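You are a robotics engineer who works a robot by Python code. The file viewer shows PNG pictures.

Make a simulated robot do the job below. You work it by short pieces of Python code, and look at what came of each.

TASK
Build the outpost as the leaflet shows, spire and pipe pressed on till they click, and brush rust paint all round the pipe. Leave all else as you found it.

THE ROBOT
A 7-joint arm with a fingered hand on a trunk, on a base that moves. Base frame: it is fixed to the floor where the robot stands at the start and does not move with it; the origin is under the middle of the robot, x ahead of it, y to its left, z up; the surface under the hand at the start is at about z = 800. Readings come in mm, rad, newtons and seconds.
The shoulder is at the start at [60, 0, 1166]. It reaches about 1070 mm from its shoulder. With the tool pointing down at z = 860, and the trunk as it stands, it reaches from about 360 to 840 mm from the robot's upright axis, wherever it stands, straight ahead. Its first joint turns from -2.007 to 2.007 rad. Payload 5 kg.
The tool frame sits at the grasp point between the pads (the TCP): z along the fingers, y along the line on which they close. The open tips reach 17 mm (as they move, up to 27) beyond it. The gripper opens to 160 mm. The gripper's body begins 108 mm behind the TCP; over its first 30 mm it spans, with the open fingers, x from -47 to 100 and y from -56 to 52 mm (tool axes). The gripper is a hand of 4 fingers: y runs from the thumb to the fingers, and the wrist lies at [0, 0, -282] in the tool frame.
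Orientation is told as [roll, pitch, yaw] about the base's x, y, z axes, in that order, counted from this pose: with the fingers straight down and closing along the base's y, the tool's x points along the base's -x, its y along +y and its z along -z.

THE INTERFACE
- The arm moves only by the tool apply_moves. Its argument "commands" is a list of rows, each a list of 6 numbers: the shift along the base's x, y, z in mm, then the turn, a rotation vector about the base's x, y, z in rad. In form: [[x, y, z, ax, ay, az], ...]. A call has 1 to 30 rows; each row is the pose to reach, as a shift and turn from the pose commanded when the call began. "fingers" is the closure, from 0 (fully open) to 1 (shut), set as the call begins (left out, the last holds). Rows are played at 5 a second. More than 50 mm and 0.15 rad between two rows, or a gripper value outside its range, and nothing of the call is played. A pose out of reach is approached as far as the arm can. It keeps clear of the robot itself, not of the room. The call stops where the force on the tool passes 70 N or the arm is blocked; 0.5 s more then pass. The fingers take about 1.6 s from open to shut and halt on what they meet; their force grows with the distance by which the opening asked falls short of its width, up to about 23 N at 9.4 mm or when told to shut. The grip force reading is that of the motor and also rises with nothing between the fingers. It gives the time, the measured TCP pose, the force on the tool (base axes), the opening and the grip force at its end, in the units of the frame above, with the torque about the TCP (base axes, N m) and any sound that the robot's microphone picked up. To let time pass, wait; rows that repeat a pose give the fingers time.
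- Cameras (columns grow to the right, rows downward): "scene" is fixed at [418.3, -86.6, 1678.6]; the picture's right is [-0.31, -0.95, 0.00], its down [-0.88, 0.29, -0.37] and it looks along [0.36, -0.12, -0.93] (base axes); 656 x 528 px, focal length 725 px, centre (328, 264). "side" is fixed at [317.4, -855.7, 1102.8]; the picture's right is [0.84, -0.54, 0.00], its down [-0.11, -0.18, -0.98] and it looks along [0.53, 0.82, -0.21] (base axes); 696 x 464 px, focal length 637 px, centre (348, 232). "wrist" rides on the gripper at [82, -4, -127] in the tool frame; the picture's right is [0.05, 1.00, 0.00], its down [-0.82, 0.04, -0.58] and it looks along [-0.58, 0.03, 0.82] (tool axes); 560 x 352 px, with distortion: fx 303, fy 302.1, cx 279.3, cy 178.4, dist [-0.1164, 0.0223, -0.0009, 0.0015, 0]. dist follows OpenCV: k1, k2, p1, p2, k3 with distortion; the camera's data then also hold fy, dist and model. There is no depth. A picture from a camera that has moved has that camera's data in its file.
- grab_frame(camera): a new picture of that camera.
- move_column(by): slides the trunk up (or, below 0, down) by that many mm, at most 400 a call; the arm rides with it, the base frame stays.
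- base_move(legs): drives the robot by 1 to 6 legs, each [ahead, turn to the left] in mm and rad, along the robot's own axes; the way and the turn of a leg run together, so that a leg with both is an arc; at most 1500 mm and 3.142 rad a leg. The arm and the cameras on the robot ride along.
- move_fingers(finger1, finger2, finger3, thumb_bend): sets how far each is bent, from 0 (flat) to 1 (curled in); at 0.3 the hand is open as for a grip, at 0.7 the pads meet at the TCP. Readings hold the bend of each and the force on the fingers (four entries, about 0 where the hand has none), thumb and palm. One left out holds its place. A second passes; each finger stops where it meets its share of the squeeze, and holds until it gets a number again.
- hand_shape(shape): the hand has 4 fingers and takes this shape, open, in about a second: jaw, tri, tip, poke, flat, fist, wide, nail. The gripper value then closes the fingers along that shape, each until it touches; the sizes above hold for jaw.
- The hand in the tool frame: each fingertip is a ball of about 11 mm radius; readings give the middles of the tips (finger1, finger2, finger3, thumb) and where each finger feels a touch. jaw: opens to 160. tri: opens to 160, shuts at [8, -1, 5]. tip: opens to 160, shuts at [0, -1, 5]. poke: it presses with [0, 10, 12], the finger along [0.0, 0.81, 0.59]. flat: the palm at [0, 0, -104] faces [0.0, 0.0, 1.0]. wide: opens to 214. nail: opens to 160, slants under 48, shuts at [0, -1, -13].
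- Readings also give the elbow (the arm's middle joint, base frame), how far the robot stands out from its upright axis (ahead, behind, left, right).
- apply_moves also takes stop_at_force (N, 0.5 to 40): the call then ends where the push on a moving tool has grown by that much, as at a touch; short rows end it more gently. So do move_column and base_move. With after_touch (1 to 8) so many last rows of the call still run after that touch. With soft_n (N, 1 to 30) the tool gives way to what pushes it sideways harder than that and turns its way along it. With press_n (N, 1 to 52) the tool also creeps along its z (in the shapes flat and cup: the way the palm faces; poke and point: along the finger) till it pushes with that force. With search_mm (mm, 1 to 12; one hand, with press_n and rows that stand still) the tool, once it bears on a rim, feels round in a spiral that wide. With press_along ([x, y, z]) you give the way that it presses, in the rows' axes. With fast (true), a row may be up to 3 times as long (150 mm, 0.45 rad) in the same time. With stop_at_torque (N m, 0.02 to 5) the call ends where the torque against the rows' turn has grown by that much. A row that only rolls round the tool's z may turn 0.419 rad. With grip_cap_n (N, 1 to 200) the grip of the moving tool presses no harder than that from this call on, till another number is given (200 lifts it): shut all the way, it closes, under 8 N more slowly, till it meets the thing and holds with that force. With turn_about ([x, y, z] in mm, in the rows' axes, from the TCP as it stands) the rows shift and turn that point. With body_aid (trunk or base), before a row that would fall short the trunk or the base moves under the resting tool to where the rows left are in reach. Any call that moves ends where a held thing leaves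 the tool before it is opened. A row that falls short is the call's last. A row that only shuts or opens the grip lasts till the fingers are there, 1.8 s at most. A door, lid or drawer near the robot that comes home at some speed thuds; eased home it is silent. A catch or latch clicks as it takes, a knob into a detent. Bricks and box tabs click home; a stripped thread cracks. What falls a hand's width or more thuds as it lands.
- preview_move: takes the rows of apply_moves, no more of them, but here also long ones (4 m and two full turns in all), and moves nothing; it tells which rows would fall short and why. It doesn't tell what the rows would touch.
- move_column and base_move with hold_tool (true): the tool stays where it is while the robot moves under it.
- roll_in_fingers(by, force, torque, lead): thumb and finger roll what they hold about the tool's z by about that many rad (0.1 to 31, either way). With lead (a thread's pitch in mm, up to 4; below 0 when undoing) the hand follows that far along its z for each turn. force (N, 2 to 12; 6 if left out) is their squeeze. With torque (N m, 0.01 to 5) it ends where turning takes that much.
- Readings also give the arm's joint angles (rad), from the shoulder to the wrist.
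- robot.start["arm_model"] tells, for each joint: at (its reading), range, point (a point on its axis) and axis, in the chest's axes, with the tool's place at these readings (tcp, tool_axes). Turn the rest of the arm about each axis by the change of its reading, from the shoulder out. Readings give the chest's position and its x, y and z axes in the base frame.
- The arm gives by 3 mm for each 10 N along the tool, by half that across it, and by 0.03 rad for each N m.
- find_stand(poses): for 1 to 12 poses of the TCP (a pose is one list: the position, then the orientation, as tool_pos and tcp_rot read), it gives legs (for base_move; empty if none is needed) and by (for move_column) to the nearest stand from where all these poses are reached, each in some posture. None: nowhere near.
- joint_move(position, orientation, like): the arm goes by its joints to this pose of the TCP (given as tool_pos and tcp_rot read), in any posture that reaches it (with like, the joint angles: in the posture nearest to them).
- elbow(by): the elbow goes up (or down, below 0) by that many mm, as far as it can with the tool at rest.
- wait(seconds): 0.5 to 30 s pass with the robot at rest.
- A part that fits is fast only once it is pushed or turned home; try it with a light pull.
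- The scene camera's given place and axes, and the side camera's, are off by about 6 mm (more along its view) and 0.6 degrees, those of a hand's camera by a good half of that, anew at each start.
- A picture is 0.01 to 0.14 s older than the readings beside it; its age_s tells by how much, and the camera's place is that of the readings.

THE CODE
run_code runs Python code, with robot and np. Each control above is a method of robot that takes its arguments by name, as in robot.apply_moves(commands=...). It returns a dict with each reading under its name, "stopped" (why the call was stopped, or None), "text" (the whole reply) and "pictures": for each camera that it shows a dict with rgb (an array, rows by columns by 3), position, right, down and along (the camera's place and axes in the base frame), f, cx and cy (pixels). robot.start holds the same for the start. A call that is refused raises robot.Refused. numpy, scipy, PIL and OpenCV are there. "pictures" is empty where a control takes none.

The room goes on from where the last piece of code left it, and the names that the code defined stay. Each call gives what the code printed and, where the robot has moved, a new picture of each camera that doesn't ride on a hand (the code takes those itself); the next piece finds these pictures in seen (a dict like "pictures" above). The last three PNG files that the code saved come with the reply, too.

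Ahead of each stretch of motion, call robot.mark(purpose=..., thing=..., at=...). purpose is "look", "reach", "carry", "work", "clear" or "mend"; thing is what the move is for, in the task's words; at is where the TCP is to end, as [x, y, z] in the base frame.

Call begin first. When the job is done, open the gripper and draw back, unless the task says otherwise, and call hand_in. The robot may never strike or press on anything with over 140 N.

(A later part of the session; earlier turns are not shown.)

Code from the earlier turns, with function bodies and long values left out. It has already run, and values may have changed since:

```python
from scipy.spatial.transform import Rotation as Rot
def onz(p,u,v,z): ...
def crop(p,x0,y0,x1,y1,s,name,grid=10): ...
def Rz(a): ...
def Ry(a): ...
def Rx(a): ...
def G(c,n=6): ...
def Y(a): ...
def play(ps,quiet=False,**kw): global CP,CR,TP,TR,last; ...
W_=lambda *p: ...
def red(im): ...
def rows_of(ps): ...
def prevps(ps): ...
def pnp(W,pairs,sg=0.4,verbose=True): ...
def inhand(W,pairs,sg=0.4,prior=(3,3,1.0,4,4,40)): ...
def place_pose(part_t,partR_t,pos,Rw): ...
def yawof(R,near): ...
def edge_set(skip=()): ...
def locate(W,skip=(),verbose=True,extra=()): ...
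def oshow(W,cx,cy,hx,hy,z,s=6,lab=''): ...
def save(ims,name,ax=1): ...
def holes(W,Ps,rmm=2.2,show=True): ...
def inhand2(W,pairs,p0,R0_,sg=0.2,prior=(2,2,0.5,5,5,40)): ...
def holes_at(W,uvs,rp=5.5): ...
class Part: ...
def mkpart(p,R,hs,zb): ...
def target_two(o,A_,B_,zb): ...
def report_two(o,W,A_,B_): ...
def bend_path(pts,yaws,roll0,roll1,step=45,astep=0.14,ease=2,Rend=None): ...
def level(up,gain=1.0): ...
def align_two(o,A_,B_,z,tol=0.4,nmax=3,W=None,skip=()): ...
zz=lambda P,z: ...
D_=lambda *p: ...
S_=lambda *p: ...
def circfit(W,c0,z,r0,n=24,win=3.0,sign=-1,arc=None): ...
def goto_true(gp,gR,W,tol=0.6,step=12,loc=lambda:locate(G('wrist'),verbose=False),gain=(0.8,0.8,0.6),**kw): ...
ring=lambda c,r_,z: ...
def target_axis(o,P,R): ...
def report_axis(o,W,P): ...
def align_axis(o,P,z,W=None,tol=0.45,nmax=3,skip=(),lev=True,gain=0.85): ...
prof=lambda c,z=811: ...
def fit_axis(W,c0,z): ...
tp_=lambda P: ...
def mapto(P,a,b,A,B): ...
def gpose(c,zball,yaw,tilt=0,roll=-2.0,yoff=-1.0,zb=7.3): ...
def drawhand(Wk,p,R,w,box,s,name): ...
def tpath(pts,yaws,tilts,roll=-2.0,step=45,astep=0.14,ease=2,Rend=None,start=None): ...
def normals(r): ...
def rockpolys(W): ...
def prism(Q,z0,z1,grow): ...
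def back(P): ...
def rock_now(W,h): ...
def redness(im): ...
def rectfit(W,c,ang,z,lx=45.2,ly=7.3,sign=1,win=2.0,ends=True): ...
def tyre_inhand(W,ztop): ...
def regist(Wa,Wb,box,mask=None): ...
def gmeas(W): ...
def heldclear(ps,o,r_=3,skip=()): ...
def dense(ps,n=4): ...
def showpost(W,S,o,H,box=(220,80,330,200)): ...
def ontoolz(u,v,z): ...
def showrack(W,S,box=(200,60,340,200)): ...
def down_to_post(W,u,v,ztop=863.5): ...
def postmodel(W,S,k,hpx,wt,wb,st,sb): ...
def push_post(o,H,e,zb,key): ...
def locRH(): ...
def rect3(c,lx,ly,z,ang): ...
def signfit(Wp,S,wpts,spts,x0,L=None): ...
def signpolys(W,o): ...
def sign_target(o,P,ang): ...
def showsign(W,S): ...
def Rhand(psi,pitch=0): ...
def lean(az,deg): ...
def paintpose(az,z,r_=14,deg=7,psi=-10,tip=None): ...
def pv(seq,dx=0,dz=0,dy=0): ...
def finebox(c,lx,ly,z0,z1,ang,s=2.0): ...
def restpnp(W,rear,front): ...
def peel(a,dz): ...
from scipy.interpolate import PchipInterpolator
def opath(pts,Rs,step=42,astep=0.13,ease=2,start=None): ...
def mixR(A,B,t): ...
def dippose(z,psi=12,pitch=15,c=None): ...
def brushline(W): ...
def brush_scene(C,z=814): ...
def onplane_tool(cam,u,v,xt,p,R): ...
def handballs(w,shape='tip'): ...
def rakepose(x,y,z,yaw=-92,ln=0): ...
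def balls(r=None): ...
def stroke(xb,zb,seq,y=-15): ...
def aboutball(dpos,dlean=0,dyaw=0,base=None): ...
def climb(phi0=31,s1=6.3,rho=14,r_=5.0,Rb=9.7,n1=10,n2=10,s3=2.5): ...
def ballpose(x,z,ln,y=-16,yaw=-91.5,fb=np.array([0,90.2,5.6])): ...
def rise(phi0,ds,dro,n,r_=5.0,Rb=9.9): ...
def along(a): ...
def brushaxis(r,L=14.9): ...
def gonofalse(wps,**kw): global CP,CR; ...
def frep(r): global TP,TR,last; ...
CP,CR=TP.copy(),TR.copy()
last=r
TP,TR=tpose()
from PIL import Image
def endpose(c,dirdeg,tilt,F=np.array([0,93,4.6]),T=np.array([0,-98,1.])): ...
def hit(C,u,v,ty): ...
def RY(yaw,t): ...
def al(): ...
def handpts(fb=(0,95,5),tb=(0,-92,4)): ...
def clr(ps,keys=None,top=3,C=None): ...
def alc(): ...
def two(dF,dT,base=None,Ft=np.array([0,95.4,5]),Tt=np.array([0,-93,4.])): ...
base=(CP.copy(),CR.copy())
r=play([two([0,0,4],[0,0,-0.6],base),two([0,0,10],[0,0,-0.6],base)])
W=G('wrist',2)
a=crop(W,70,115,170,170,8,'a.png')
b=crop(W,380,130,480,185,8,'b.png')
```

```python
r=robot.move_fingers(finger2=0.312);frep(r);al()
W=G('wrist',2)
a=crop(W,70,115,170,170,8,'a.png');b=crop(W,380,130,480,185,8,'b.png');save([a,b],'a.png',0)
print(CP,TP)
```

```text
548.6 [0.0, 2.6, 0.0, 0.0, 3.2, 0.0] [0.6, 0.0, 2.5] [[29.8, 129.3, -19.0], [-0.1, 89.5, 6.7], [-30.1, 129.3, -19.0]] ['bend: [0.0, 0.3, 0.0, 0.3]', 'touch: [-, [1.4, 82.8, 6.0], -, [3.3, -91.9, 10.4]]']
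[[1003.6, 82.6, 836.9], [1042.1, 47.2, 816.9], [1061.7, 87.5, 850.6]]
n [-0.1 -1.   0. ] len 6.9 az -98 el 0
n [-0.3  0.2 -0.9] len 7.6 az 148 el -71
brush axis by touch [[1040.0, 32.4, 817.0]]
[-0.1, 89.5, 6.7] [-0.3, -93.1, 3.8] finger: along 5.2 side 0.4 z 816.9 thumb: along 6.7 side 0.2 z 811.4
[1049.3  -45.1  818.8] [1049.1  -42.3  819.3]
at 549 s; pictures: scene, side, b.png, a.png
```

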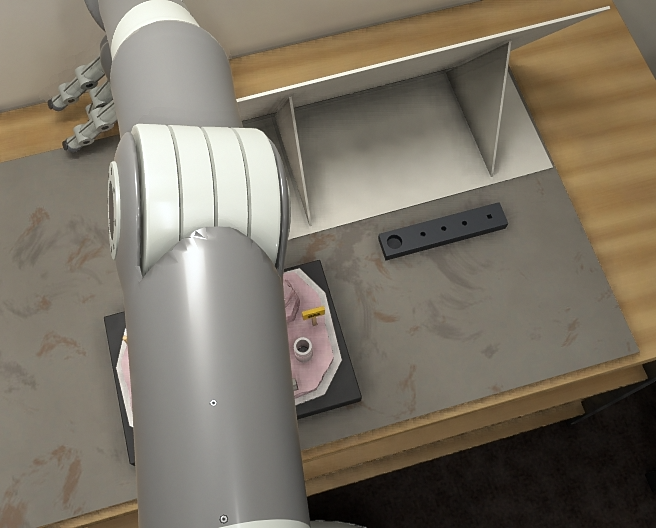

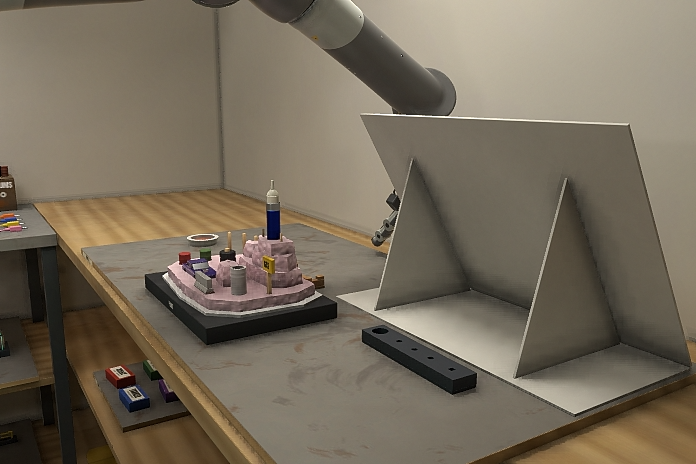

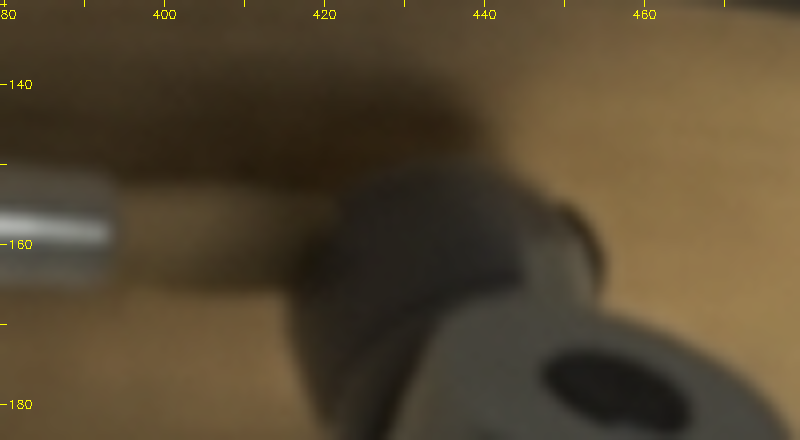

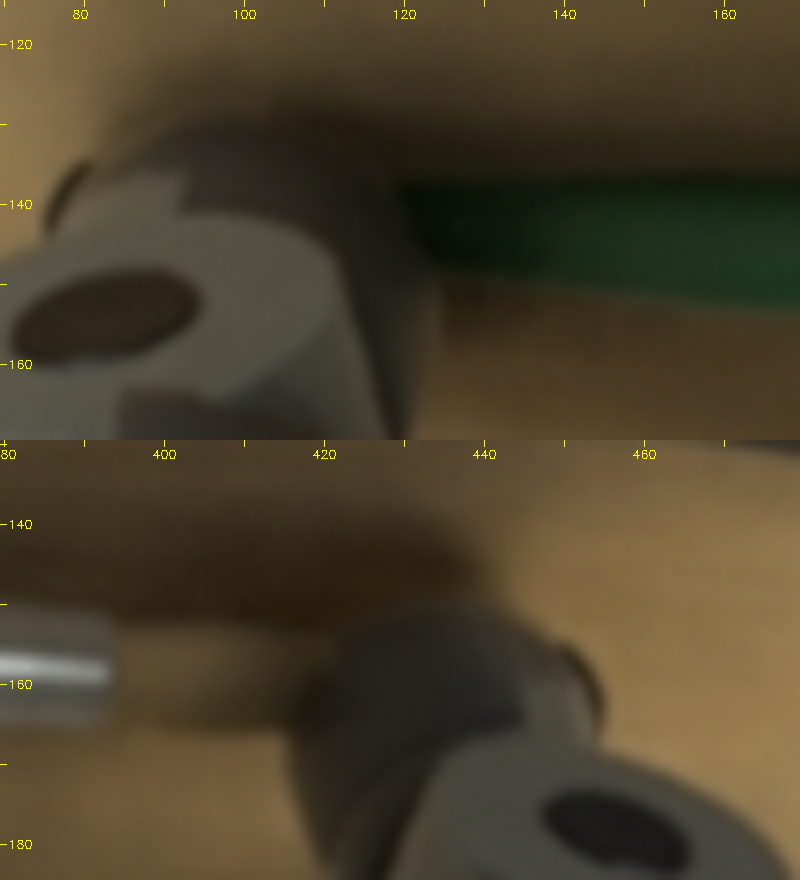

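```python
Ft=np.array([0,89.5,6.7]);Tt=np.array([0,-93,3.8])
T0=CP+CR@Tt;u0=CR@(Ft-Tt);u0/=np.linalg.norm(u0);yaw0=np.degrees(np.arctan2(u0[1],u0[0]));el0=np.degrees(np.arcsin(u0[2]));print(T0,yaw0,el0)
Rb=(Rz(yaw0-90)@Rx(el0)).T@CR
def linepose(T,yaw,el,dt=0):
    R=Rz(yaw-90)@Rx(el)@Ry(-dt)@Rb;return np.array(T,float)-R@Tt,R
print(np.abs(linepose(T0,yaw0,el0)[0]-CP).max())
keys=[((-0.3,3,0.6),95.5,3.2),((-1.5,14,0.8),96.5,4),((-3,28,0.8),98,5),((-4.5,42,0.8),100,6.2),((-5.5,54,0.8),103,7.2),((-6,61,0.6),107,8),((-6,63,0.3),112,9.2),((-6,63,0.2),117,10.4),((-6,63,0.2),121,11.2),((-6,63,0.2),123,11.5)]
ps=[linepose(T0+np.array(k[0]),k[1],k[2]) for k in keys]
for p in ps: clr([p],top=2)
print(pv(ps));print(ps[-1][0],ps[-1][0]+ps[-1][1]@[0,0,-282],ps[-1][0]+ps[-1][1]@[30,129,-19])
```

```text
[1059.3 -137.2  810.3] 95.44129086923309 2.0735960254145516
2.1316282072803006e-14
clear [('wall', 6.5), ('stand', 19.8)]
clear [('wall', 9.0), ('stand', 26.6)]
clear [('wall', 12.3), ('stand', 35.0)]
clear [('wall', 16.0), ('stand', 41.6)]
clear [('wall', 20.2), ('stand', 44.6)]
clear [('wall', 24.9), ('stand', 40.7)]
clear [('stand', 28.6), ('wall', 29.2)]
clear [('stand', 14.3), ('wall', 29.3)]
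clear [('stand', 3.4), ('wall', 29.4)]
clear [('stand', -1.8), ('wall', 29.4)]
every row is in reach
[1003.2    0.6  834.1] [ 982.3  -83.5 1102.4] [907.6  85.6 873.2]
at 549 s; pictures: scene, side
```

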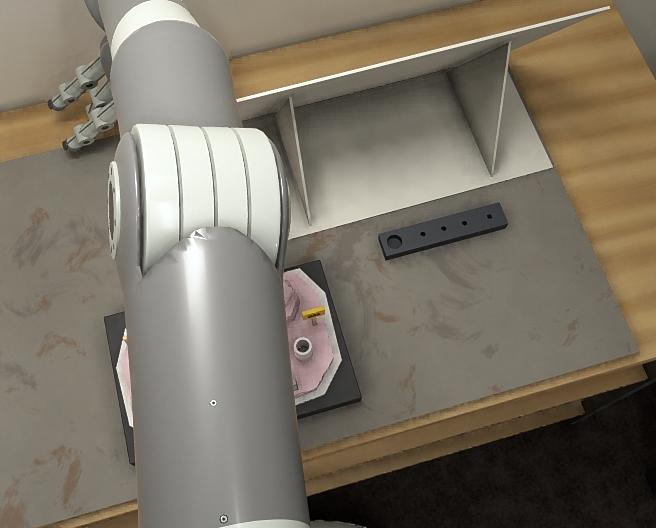

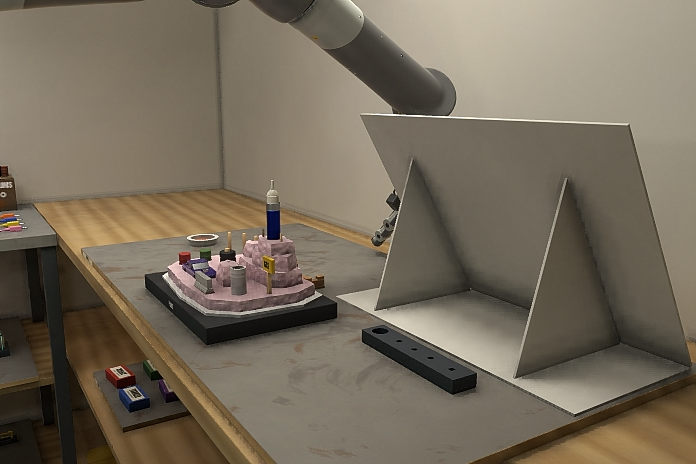

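```python
robot.mark(purpose='mend',thing='brush',at=[1035,40,825])
ss=np.array([0.03,0.09,0.18,0.29,0.41,0.53,0.65,0.77,0.88,0.96,1.0])
ps=[linepose(T0+np.array([-8*s,85*s,0.5]),yaw0+3*s,el0+3.5*s) for s in ss]
r=play(ps);frep(r);print(balls()[[1,3]])
W=G('wrist',2)
a=crop(W,70,115,170,170,8,'a.png');b=crop(W,380,130,480,185,8,'b.png');save([a,b],'a.png',0)
Image.fromarray(W['rgb'].astype('u1')).resize((1120,704),Image.LANCZOS).save('w.png')
```

```text
t 550.0 true [1049.1  -27.2  823.8] err [2.5 0.2 3.3] [-36.  -6. -14.] F [0.1, -0.3, 2.2] w 208.7 grip 1.2 ff [0.1, 0.0, 0.1, 0.1, 2.2, 0.0] STOP stopped in row 5: the held thing left the tool; the commanded pose is 
   >> touch: [-, -, -, [4.1, -89.9, 14.2]]
550.0 [0.1, 0.0, 0.1, 0.1, 2.2, 0.0] [0.1, -0.3, 2.2] [[29.8, 129.3, -19.0], [-0.1, 88.8, 6.2], [-30.1, 129.3, -19.0]] ['bend: [0.0, 0.31, 0.0, 0.3]', 'touch: [-, -, -, [4.1, -89.9, 14.2]]']
[[1002.4, 97.0, 840.9], [1041.2, 61.2, 821.5], [1060.4, 102.6, 854.5]]
n [-0.2  0.2 -1. ] len 10.1 az 143 el -75
brush axis by touch []
[[1041.2   61.2  821.5]
 [1059.9 -117.8  815.2]]
at 550 s; pictures: scene, side, b.png, a.png, w.png
```

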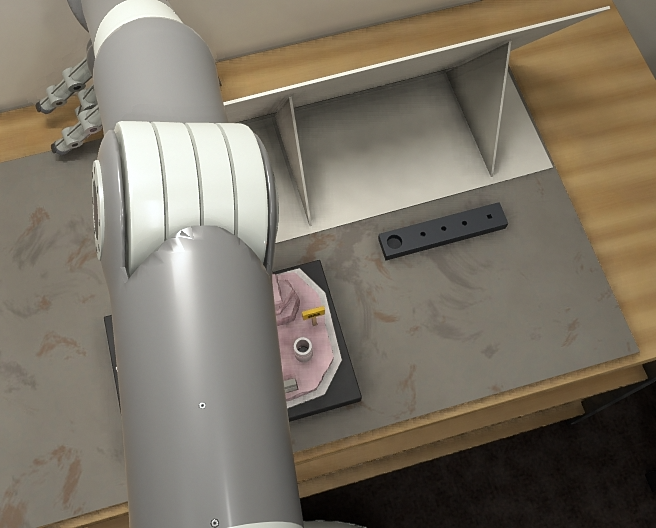

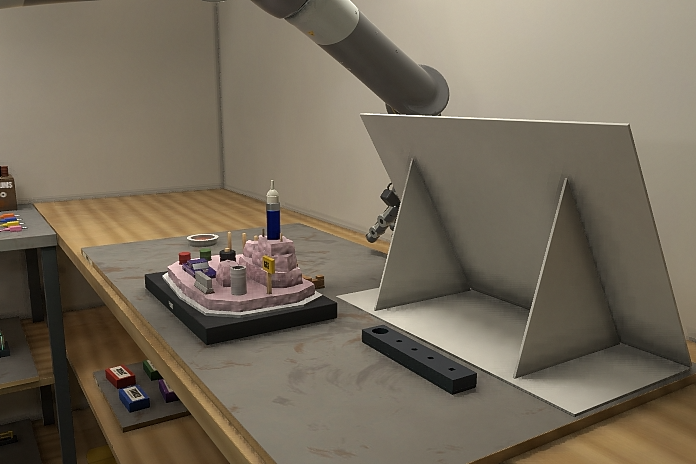

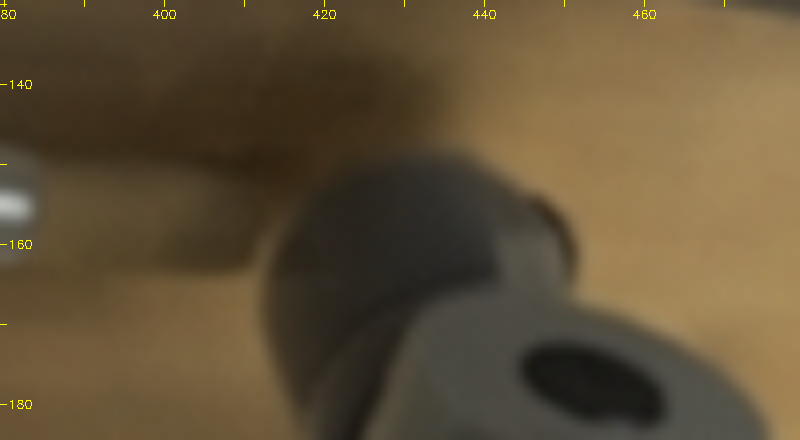

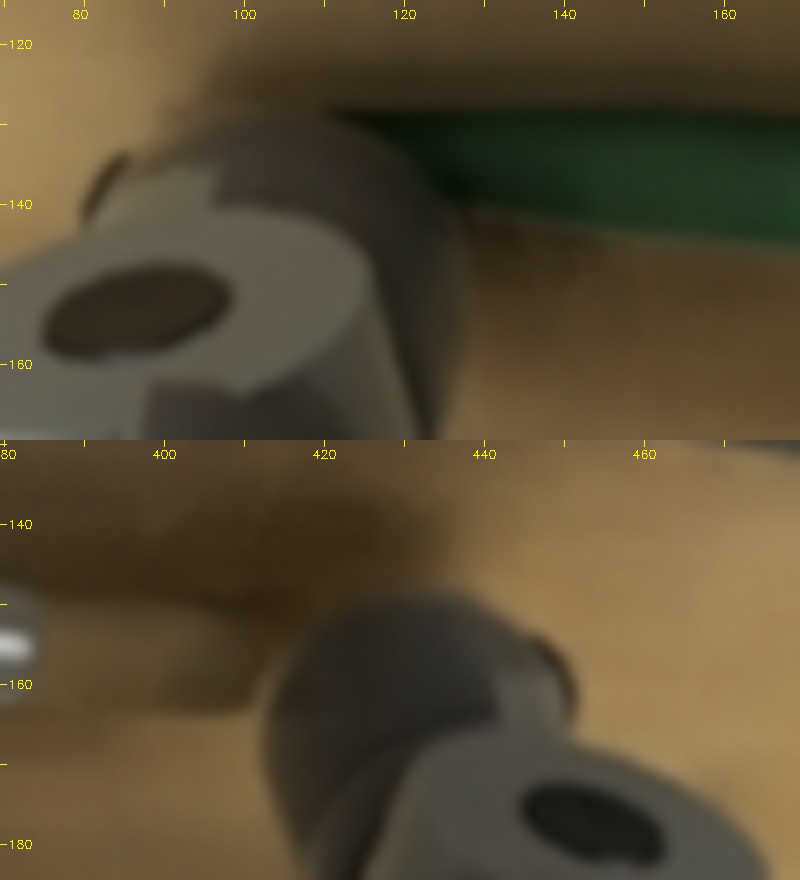

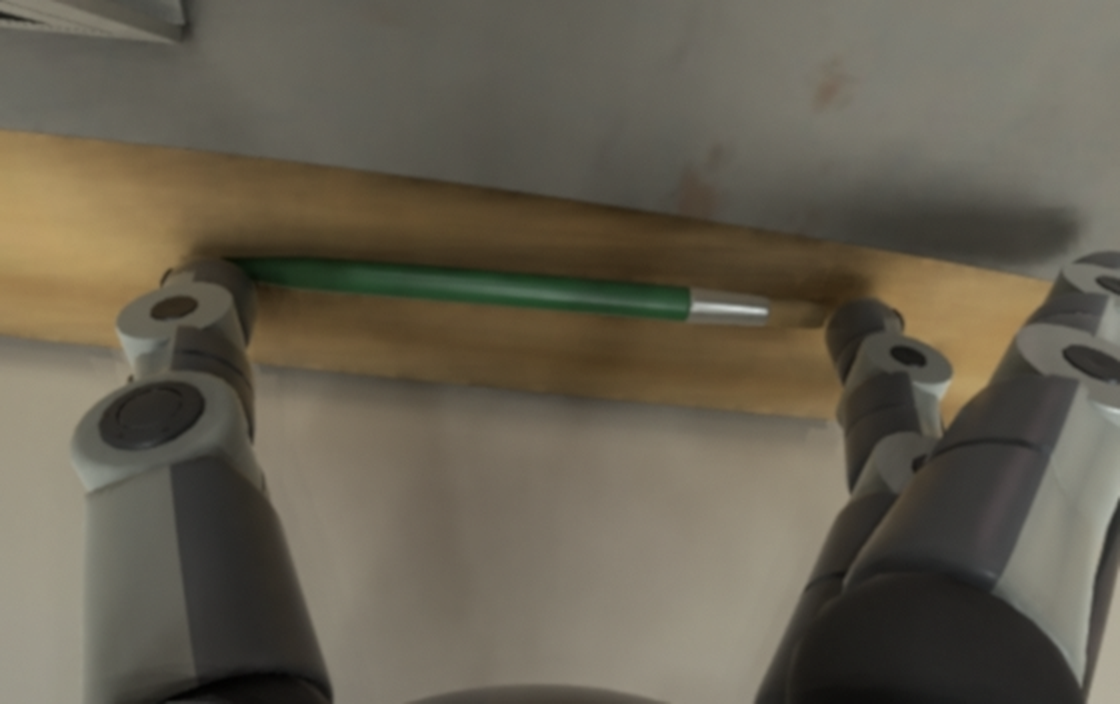

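```python
def RT(yaw,tilt,about=0): return Rz(about)@Ry(-tilt)@Rz(-about)@Y(yaw)
print(yawof(CR,0),CP,TP)
CP,CR=TP.copy(),TR.copy()
Rend=RT(-175,25,5)
pts=[CP+[0,0,7],CP+[-8,8,32],(990,30,880),(950,62,895),(940,70,900),(950,70,895),(990,55,880),(1030,10,865),(1040,-22,850)]
Rs=[CR,CR,RT(-15,9),RT(-55,4),RT(-92,2),RT(-130,6),RT(-163,16),RT(-174,24,5),Rend]
ps=opath(pts,Rs,step=42,astep=0.145)
print(len(ps))
for k in range(0,len(ps),3): print(k,ps[k][0].round(0),end=' ');clr(ps[k:k+3],top=2)
prevps(ps)
```

```text
6.8764996701964805 [1046.6  -27.4  820.5] [1049.1  -27.5  823.9]
69
0 [1048.  -27.  838.] clear [('wall', 8.0), ('stand', 36.3)]
3 [998.  23. 877.] clear [('stand', 32.8), ('wall', 33.6)]
6 [965.  51. 889.] clear [('wall', 19.5), ('stand', 75.1)]
9 [948.  64. 896.] clear [('wall', 13.9), ('rest', 61.0)]
12 [941.  70. 900.] clear [('wall', 15.9), ('rest', 61.3)]
15 [942.  70. 899.] clear [('wall', 14.8), ('rest', 79.1)]
18 [952.  70. 894.] clear [('wall', 23.6), ('stand', 66.2)]
21 [979.  60. 884.] clear [('wall', 22.5), ('stand', 32.5)]
24 [1031.    8.  864.] clear [('wall', -17.8), ('stand', 39.8)]
27 [1033.    3.  862.] clear [('wall', -52.1), ('stand', 55.8)]
30 [1034.    1.  861.] clear [('wall', -65.1), ('stand', 53.6)]
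33 [1035.   -2.  860.] clear [('wall', -68.5), ('stand', 63.6)]
36 [1035.   -4.  859.] clear [('wall', -68.0), ('stand', 38.0)]
39 [1036.   -6.  858.] clear [('wall', -51.2), ('stand', 13.7)]
42 [1037.   -8.  857.] clear [('wall', -14.6), ('stand', 16.8)]
45 [1037.   -9.  856.] clear [('wall', 12.9), ('stand', 39.3)]
48 [1038.  -11.  855.] clear [('wall', -18.9), ('stand', 24.6)]
51 [1038.  -13.  855.] clear [('wall', -39.0), ('stand', 26.7)]
54 [1038.  -15.  854.] clear [('wall', -44.1), ('stand', 48.8)]
57 [1039.  -16.  853.] clear [('wall', -41.9), ('stand', 7.9)]
60 [1039.  -18.  852.] clear [('wall', -25.8), ('stand', -8.0)]
63 [1040.  -20.  851.] clear [('stand', -7.2), ('wall', 3.0)]
66 [1040.  -21.  850.] clear [('wall', 3.7), ('stand', 14.5)]
would fall short: row 20, 21, 22, 23 (row 20: joint 7 at its end (1 is at the shoulder); short by 1.0 mm and 0.244 rad; another posture of the arm reaches the last pose; with body_aid the robot looks for a place from which the rows are in reach)
at 550 s; pictures: scene, side
```

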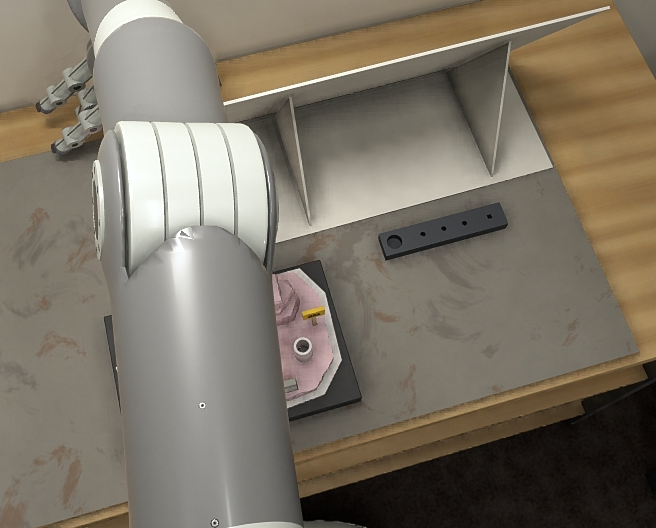

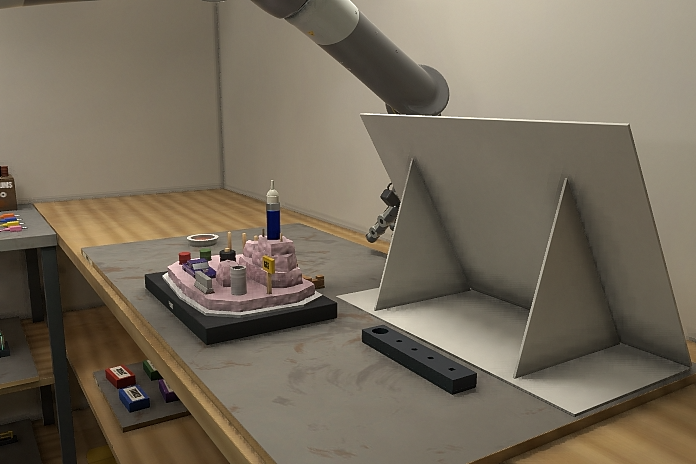

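```python
def opath(pts,Rs,step=42,astep=0.13,ease=2,start=None):
    p0,r0=(CP,CR) if start is None else start
    P=np.array([p0]+[np.array(p,float) for p in pts]);RR=Rot.from_matrix([r0]+list(Rs));q=RR.as_quat()
    for i in range(1,len(q)):
        if q[i]@q[i-1]<0:q[i]*=-1
    dd=np.maximum(np.linalg.norm(np.diff(P,axis=0),axis=1)/step,(RR[1:]*RR[:-1].inv()).magnitude()/astep);d=np.r_[0,np.cumsum(dd)]
    f=PchipInterpolator(d,P);fq=PchipInterpolator(d,q);t=np.linspace(0,d[-1],1200);Qp=f(t);Qr=Rot.from_quat(fq(t))
    c=np.r_[0,np.cumsum(np.maximum(np.linalg.norm(np.diff(Qp,axis=0),axis=1)/step,(Qr[1:]*Qr[:-1].inv()).magnitude()/astep))]
    ramp=[(i+1)/(ease+1) for i in range(ease)];m=max(0,int(np.ceil(c[-1]-2*sum(ramp))));v=np.array(ramp+[1]*m+ramp[::-1]);v*=c[-1]/v.sum()
    return [(f(a),Rot.from_quat(fq(a)).as_matrix()) for a in np.interp(np.cumsum(v),c,t)]
st=(CP+[0,0,6],CR)
pts=[CP+[-8,8,32],(988,34,880),(946,64,895),(935,72,900),(946,72,895),(988,58,880),(1026,14,866),(1036,-20,850)]
Rs=[CR,RT(-15,9),RT(-55,4),RT(-92,2),RT(-130,6),RT(-163,17),RT(-174,25,5),Rend]
ps=[(CP+[0,0,2.5],CR),st]+opath(pts,Rs,step=42,astep=0.145,start=st,ease=1)
print(len(ps))
for k in range(0,len(ps),3): print(k,ps[k][0].round(0),end=' ');clr(ps[k:k+3],top=2)
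prevps(ps)
```

```text
28
0 [1049.  -27.  826.] clear [('wall', 7.3), ('stand', 37.3)]
3 [1022.    1.  869.] clear [('wall', 34.0), ('stand', 34.1)]
6 [976.  43. 884.] clear [('wall', 29.7), ('stand', 53.9)]
9 [951.  61. 893.] clear [('wall', 19.0), ('rest', 64.3)]
12 [939.  69. 898.] clear [('wall', 18.4), ('rest', 58.3)]
15 [935.  72. 900.] clear [('wall', 19.6), ('rest', 65.3)]
18 [941.  72. 897.] clear [('wall', 20.9), ('rest', 90.6)]
21 [957.  70. 891.] clear [('wall', 32.3), ('stand', 52.2)]
24 [994.  54. 878.] clear [('wall', 13.0), ('stand', 30.1)]
27 [1036.  -20.  850.] clear [('wall', 8.5), ('stand', 28.7)]
every row is in reach
at 550 s; pictures: scene, side
```

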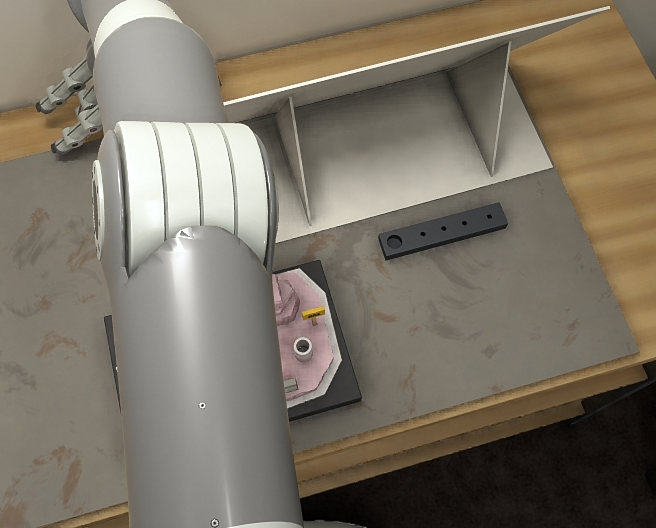

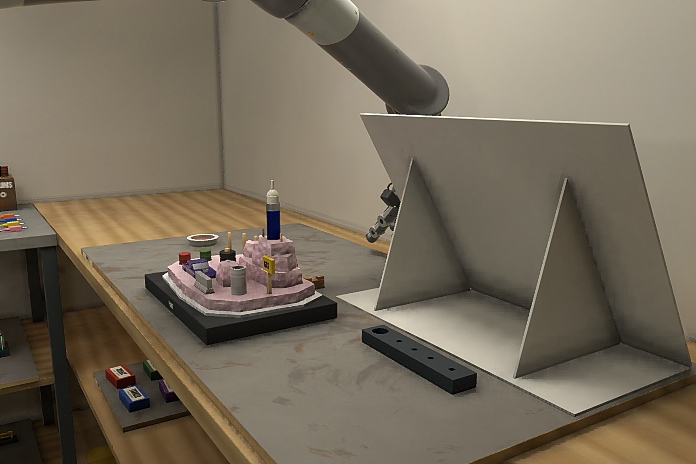

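```python
robot.mark(purpose='mend',thing='brush',at=[1036,-20,850])
r=gonofalse([(ps[0][0],CR),(ps[1][0]+[0,0,3],CR)],step=4)
W=G('wrist',2)
Image.fromarray(W['rgb'].astype('u1')).resize((1120,704),Image.LANCZOS).save('w.png')
```

```text
t 551.1 true [1046.5  -27.2  832.9] err [-2.7  0.3  0. ] [8. 0. 1.] F [0.2, -0.6, -0.3] w 205.3 grip 0.0 ff [0.0, 0.0, 0.1, 0.0, 0.0, 0.1]
at 551 s; pictures: scene, side, w.png
```

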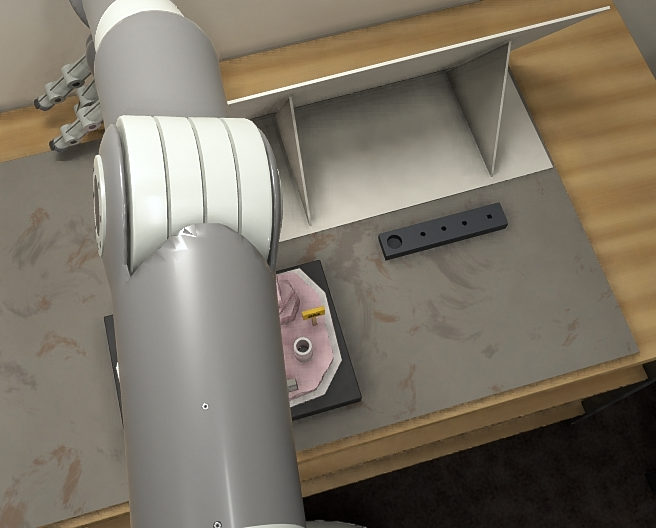

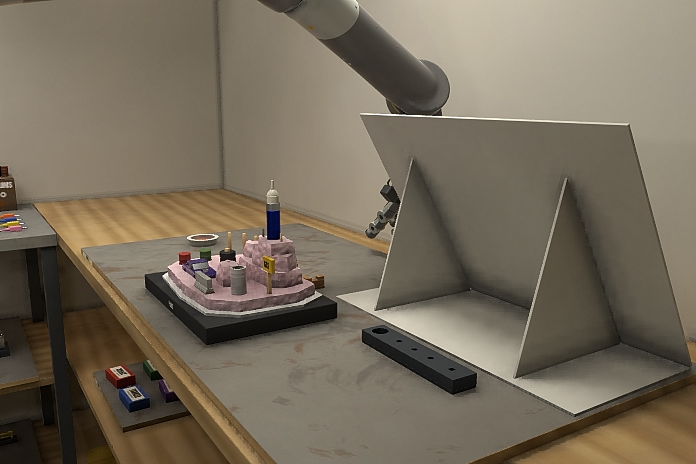

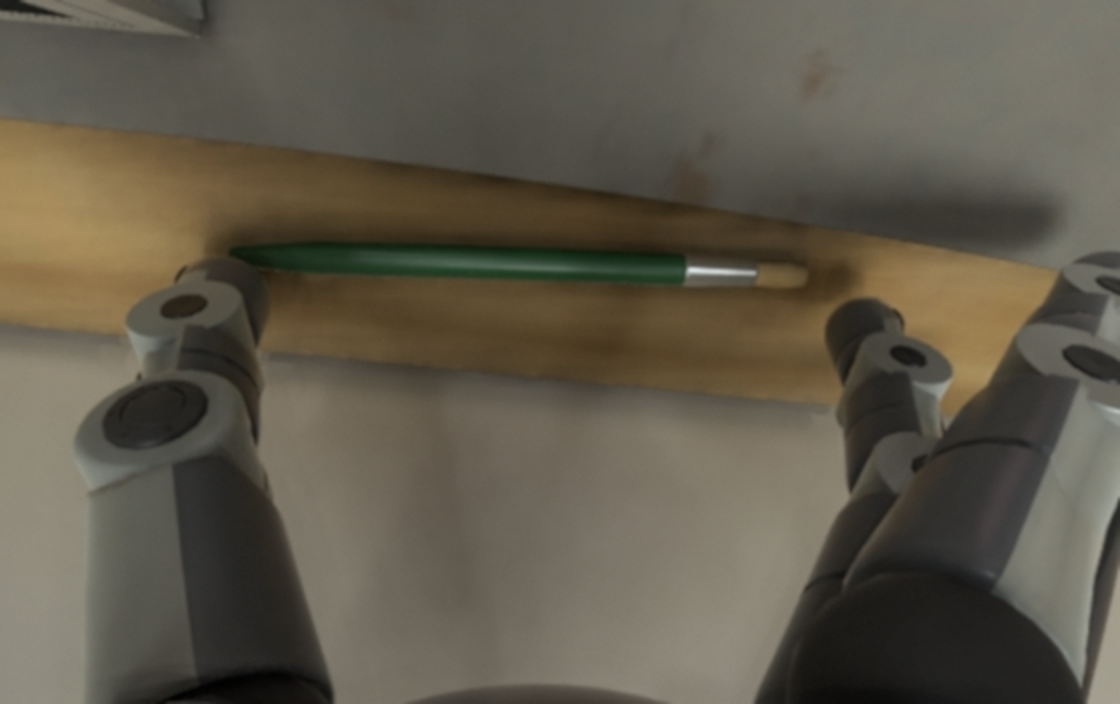

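```python
bt3=onz(W,404,138.3,804.8);bb3=onz(W,114.5,127.3,804.8);print(bt3,bb3,np.linalg.norm(bt3-bb3))
d=(bt3-bb3)/np.linalg.norm(bt3-bb3);n=np.array([d[1],-d[0],0]);dirdeg=np.degrees(np.arctan2(d[1],d[0]));print(dirdeg)
Ft=np.array([0,91,6.]);Tt=np.array([0,-97,3.])
def endpose2(Fw,Tw,tilt,Ft=Ft,Tt=Tt):
    # finger at Fw, thumb on the line to Tw, wrist leaning toward the robot by tilt
    u=np.array(Fw,float)-Tw;u/=np.linalg.norm(u);a=(Ft-Tt)/np.linalg.norm(Ft-Tt)
    s=np.cross(u,[0,0,1.]);s/=np.linalg.norm(s);s*=np.sign(s[0]);dn=np.cross(u,s);dn*=-np.sign(dn[2])
    zz=dn*np.cos(np.radians(tilt))+s*np.sin(np.radians(tilt));b=np.array([0,0,1.])-a*a[2];b/=np.linalg.norm(b)
    R=np.stack([u,zz,np.cross(u,zz)],1)@np.stack([a,b,np.cross(a,b)],0)
    return Fw-R@Ft,R
Fw=bb3-d*12;Fw[2]=809.8;Tw=Fw+d*188;Tw[2]=813
pE,RE=endpose2(Fw,Tw,25);print(pE,yawof(RE,-180),(pE+RE@[-30,129,-19]).round(1),(pE+RE@[100,0,-120]).round(1))
CE,RE_=handpts();k=np.argmin(np.linalg.norm(CE-[88,0,-130],axis=1));CE[k]=[84,-4,-136];RE_[k]=22
clr([(pE,RE)])
pts=[CP+[-10,10,24],(988,34,880),(946,64,895),(935,72,900),(946,72,895),(988,58,880),(1030,10,862),pE+[-3,0,22]]
Rs=[CR,RT(-15,9),RT(-55,4),RT(-92,2),RT(-130,6),RT(-163,17),RT(-174,25,5),RE]
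ps=opath(pts,Rs,step=42,astep=0.145,ease=2);print(len(ps));clr(ps)
if prevps(ps+[(pE,RE)]):
    r=play(ps)
    r=robot.move_fingers(finger2=0.30,thumb_bend=0.19);frep(r);print(r['fingertips'])
    W=G('wrist',3)
    Image.fromarray(W['rgb'].astype('u1')).resize((1120,704),Image.LANCZOS).save('w.png')
```

```text
[1041.4   55.2  804.8] [1055.5 -116.2  804.8] 172.00814316823545
94.70477881949054
[1047.1  -37.7  815.5] -175.6815736764486 [1021.7 -169.   819.7] [1087.   -35.   966.5]
clear [('wall', 7.4), ('stand', 19.5), ('rest', 143.2)]
27
clear [('wall', 10.4), ('stand', 28.1), ('rest', 58.4)]
every row is in reach
t 557.0 true [1041.9  -38.6  834.7] err [-2.2 -0.9 -2.7] [-6. -1. -0.] F [0.2, -0.2, -0.2] w 205.1 grip 0.0 ff [0.0, 0.0, 0.1, 0.0, 0.1, 0.0] 
557.8 [0.1, 0.0, 0.0, 0.0, 0.0, 0.0] [-0.1, 0.2, -0.3] [[29.8, 129.3, -19.0], [-0.6, 91.3, 5.3], [-30.1, 129.3, -19.0]] ['bend: [0.0, 0.3, 0.0, 0.3]']
[[1070.4, -166.5, 865.1], [1050.4, -130.0, 830.1], [1016.3, -170.6, 839.7]]
brush axis by touch []
[[29.8, 129.3, -19.0], [-0.6, 91.3, 5.3], [-30.1, 129.3, -19.0], [-0.1, -100.0, 0.1]]
at 558 s; pictures: scene, side, w.png
```

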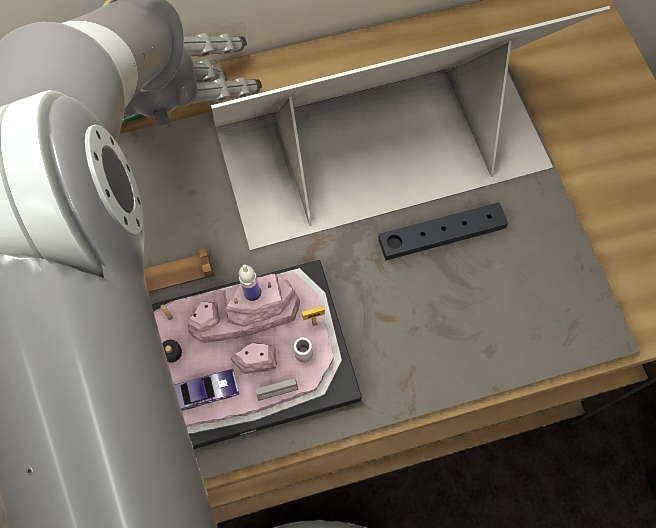

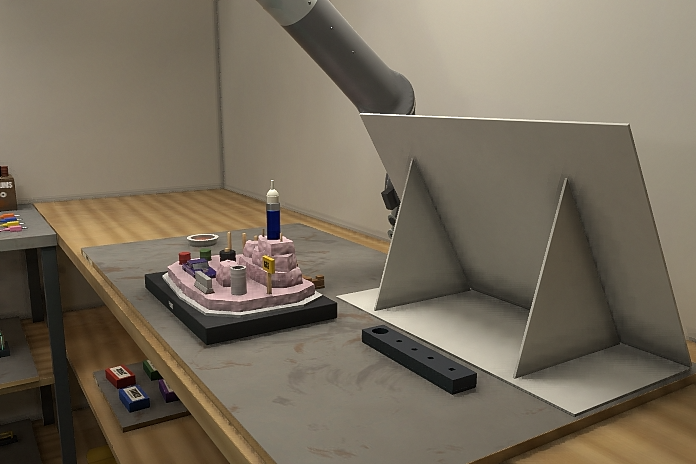

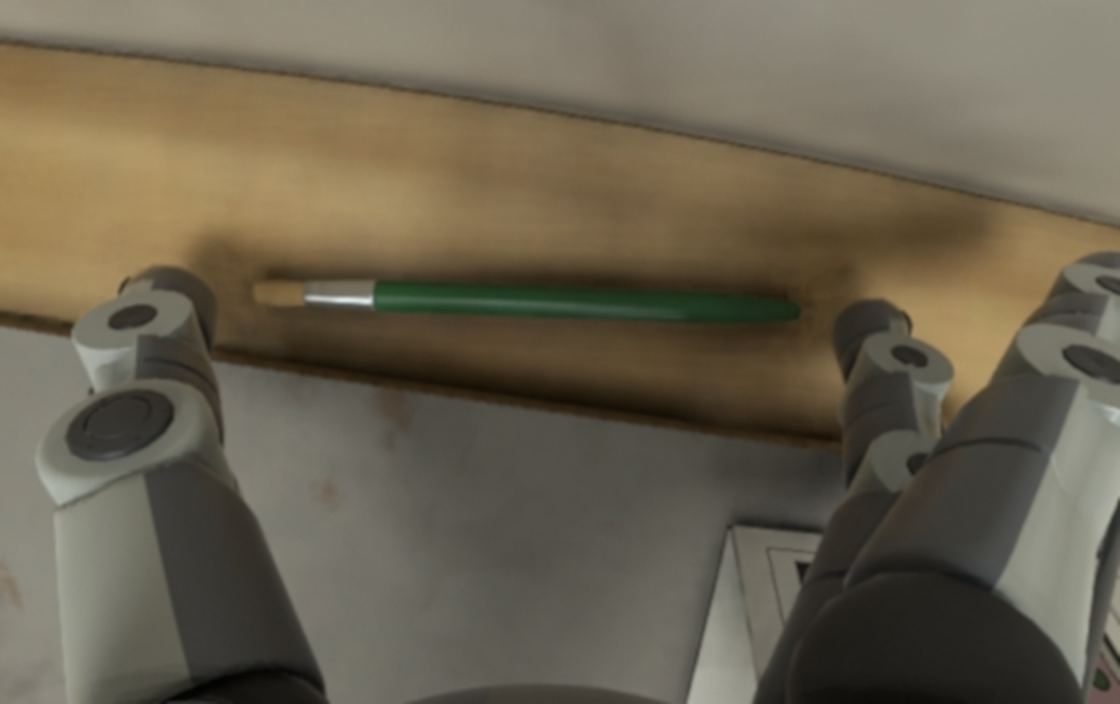

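```python
a=crop(W,100,120,200,175,8,'a.png');b=crop(W,350,130,450,185,8,'b.png');save([a,b],'a.png',0)
bt3=onz(W,126.5,146.5,804.8);bb3=onz(W,400.3,155.3,804.8);print(bt3,bb3,np.linalg.norm(bt3-bb3))
print('edge',onz(W,400,221,812),onz(W,150,188,812),'wall',onz(W,280,54,800.3),onz(W,500,99,800.3))
```

```text
[1038.4   50.   804.8] [1054.  -119.6  804.8] 170.30936252059192
edge [1013.5 -124.7  812. ] [1015.9   31.   812. ] wall [1104.6  -37.1  800.3] [1099.8 -183.5  800.3]
at 558 s; pictures: b.png, a.png
```

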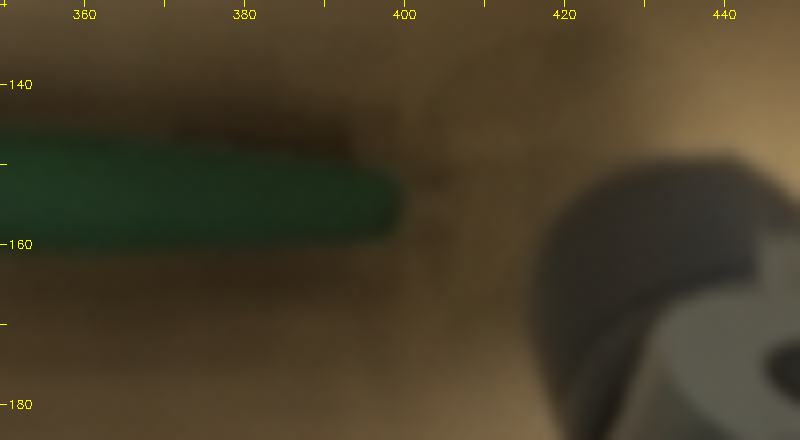

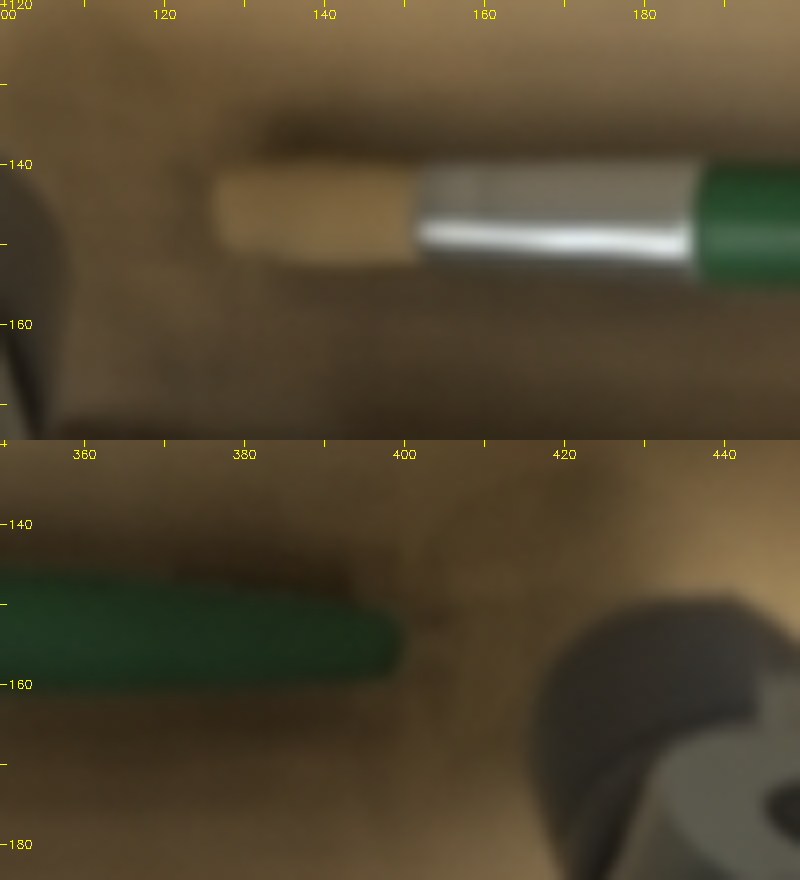

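```python
d=(bt3-bb3)/np.linalg.norm(bt3-bb3);n=np.array([d[1],-d[0],0])
Fw=bb3-d*13.5;Fw[2]=809.8;Tw=Fw+d*188;Tw[2]=812.8
pE,RE=endpose2(Fw,Tw,22.5);print(pE,(pE+RE@[-30,129,-19]).round(1),(pE+RE@[100,0,-120]).round(1));clr([(pE,RE)])
def alc():
    F=TP+TR@Ft;T=TP+TR@Tt
    print('finger along',round((bb3-F)@d,1),'side',round((F-bb3)@n,1),'z',F[2].round(1),'| thumb at contact along',round((T-bt3)@d,1),'side',round((T-bt3)@n,1),'z',T[2].round(1),last['fingertips'][1],last['fingertips'][3]);return F,T
r=play([(pE+[0,0,13],mixR(CR,RE,0.6)),(pE+[1,0,7],RE),(pE+[1,0,4.5],RE)]);F,T=alc()
W=G('wrist',3)
a=crop(W,70,125,170,180,8,'a.png');b=crop(W,370,135,470,190,8,'b.png');save([a,b],'a.png',0)
```

```text
[1045.2  -42.6  815.5] [1021.4 -174.1  821.4] [1091.5  -38.8  964.6]
clear [('wall', 4.6), ('stand', 20.4), ('rest', 146.8)]
t 558.9 true [1044.4  -42.3  818.6] err [-1.8  0.2 -1.3] [-5. -2. -4.] F [0.0, -0.3, -0.1] w 219.1 grip 0.1 ff [0.0, 0.1, 0.0, 0.0, 0.1, 0.0] 
finger along 13.2 side -1.1 z 813.4 | thumb at contact along 4.5 side -0.4 z 815.5 [-0.6, 91.3, 5.3] [-0.1, -102.5, -0.9]
at 559 s; pictures: scene, side, b.png, a.png
```

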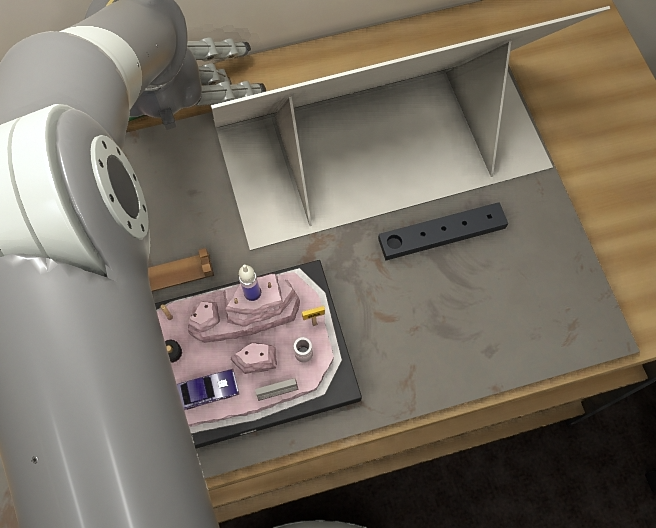

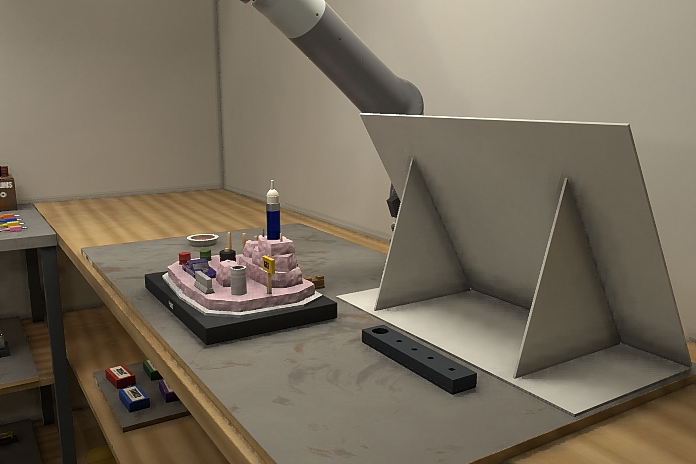

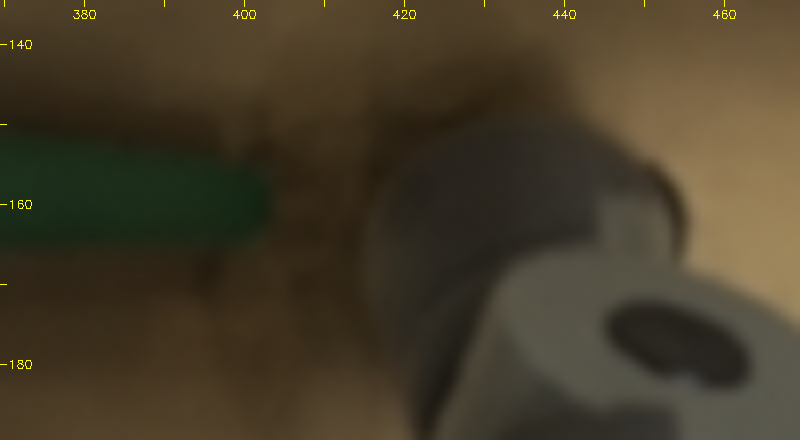

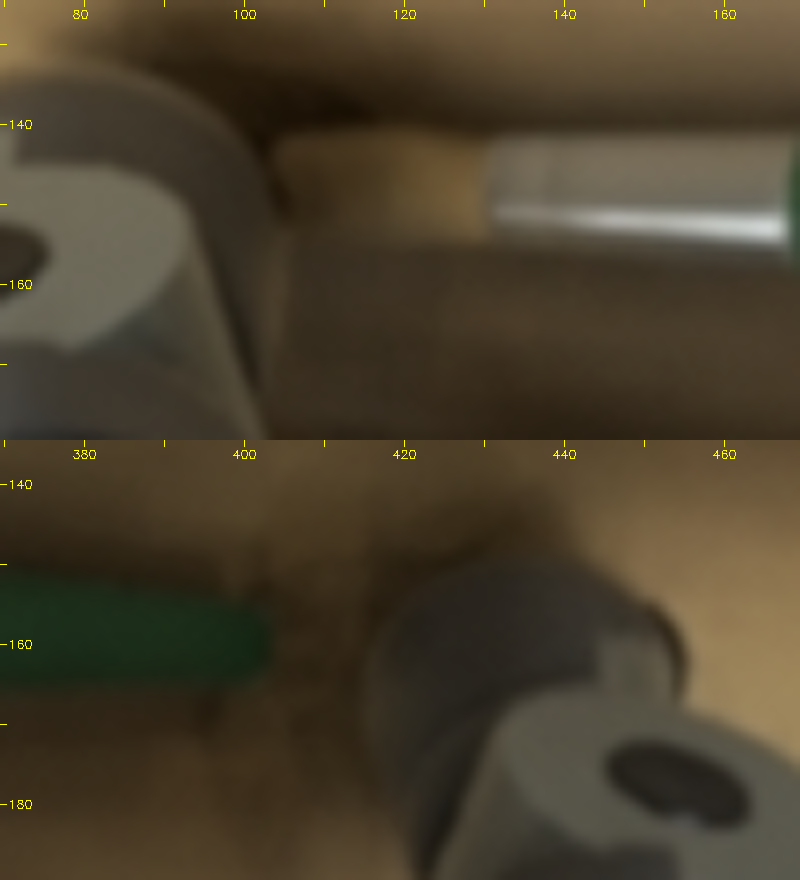

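```python
bt3=onz(W,103.5,147.3,804.8);bb3=onz(W,403.5,159.7,804.8);print(bt3,bb3,np.linalg.norm(bt3-bb3))
F,T=alc()
dF=-n*((F-bb3)@n)+d*2.0+[0,0,809.6-F[2]];dT=-n*((T-bt3)@n)+d*2.0+[0,0,813.0-T[2]];print(dF,dT)
r=play([two(dF*0.6,dT*0.6,None,Ft,Tt),two(dF,dT,None,Ft,Tt)]);F,T=alc()
W=G('wrist',3)
a=crop(W,70,125,170,180,8,'a.png');b=crop(W,370,135,470,190,8,'b.png');save([a,b],'a.png',0)
```

```text
[1039.8   52.7  804.8] [1055.1 -117.9  804.8] 171.2323039402167
finger along 14.8 side -2.3 z 813.4 | thumb at contact along 1.9 side -2.0 z 815.5 [-0.6, 91.3, 5.3] [-0.1, -102.5, -0.9]
[ 2.1  2.2 -3.8] [ 1.8  2.2 -2.5]
t 559.6 true [1047.2  -39.6  815.5] err [-0.9  0.8 -1.3] [-11.  -4.  -6.] F [0.6, -0.2, 0.0] w 220.9 grip 0.6 ff [0.1, 0.3, 0.0, 0.0, 0.0, 0.0] 
finger along 12.4 side 0.7 z 810.3 | thumb at contact along 4.4 side 1.2 z 812.4 [-0.6, 91.3, 5.3] [-0.5, -105.3, -2.4]
at 560 s; pictures: scene, side, b.png, a.png
```

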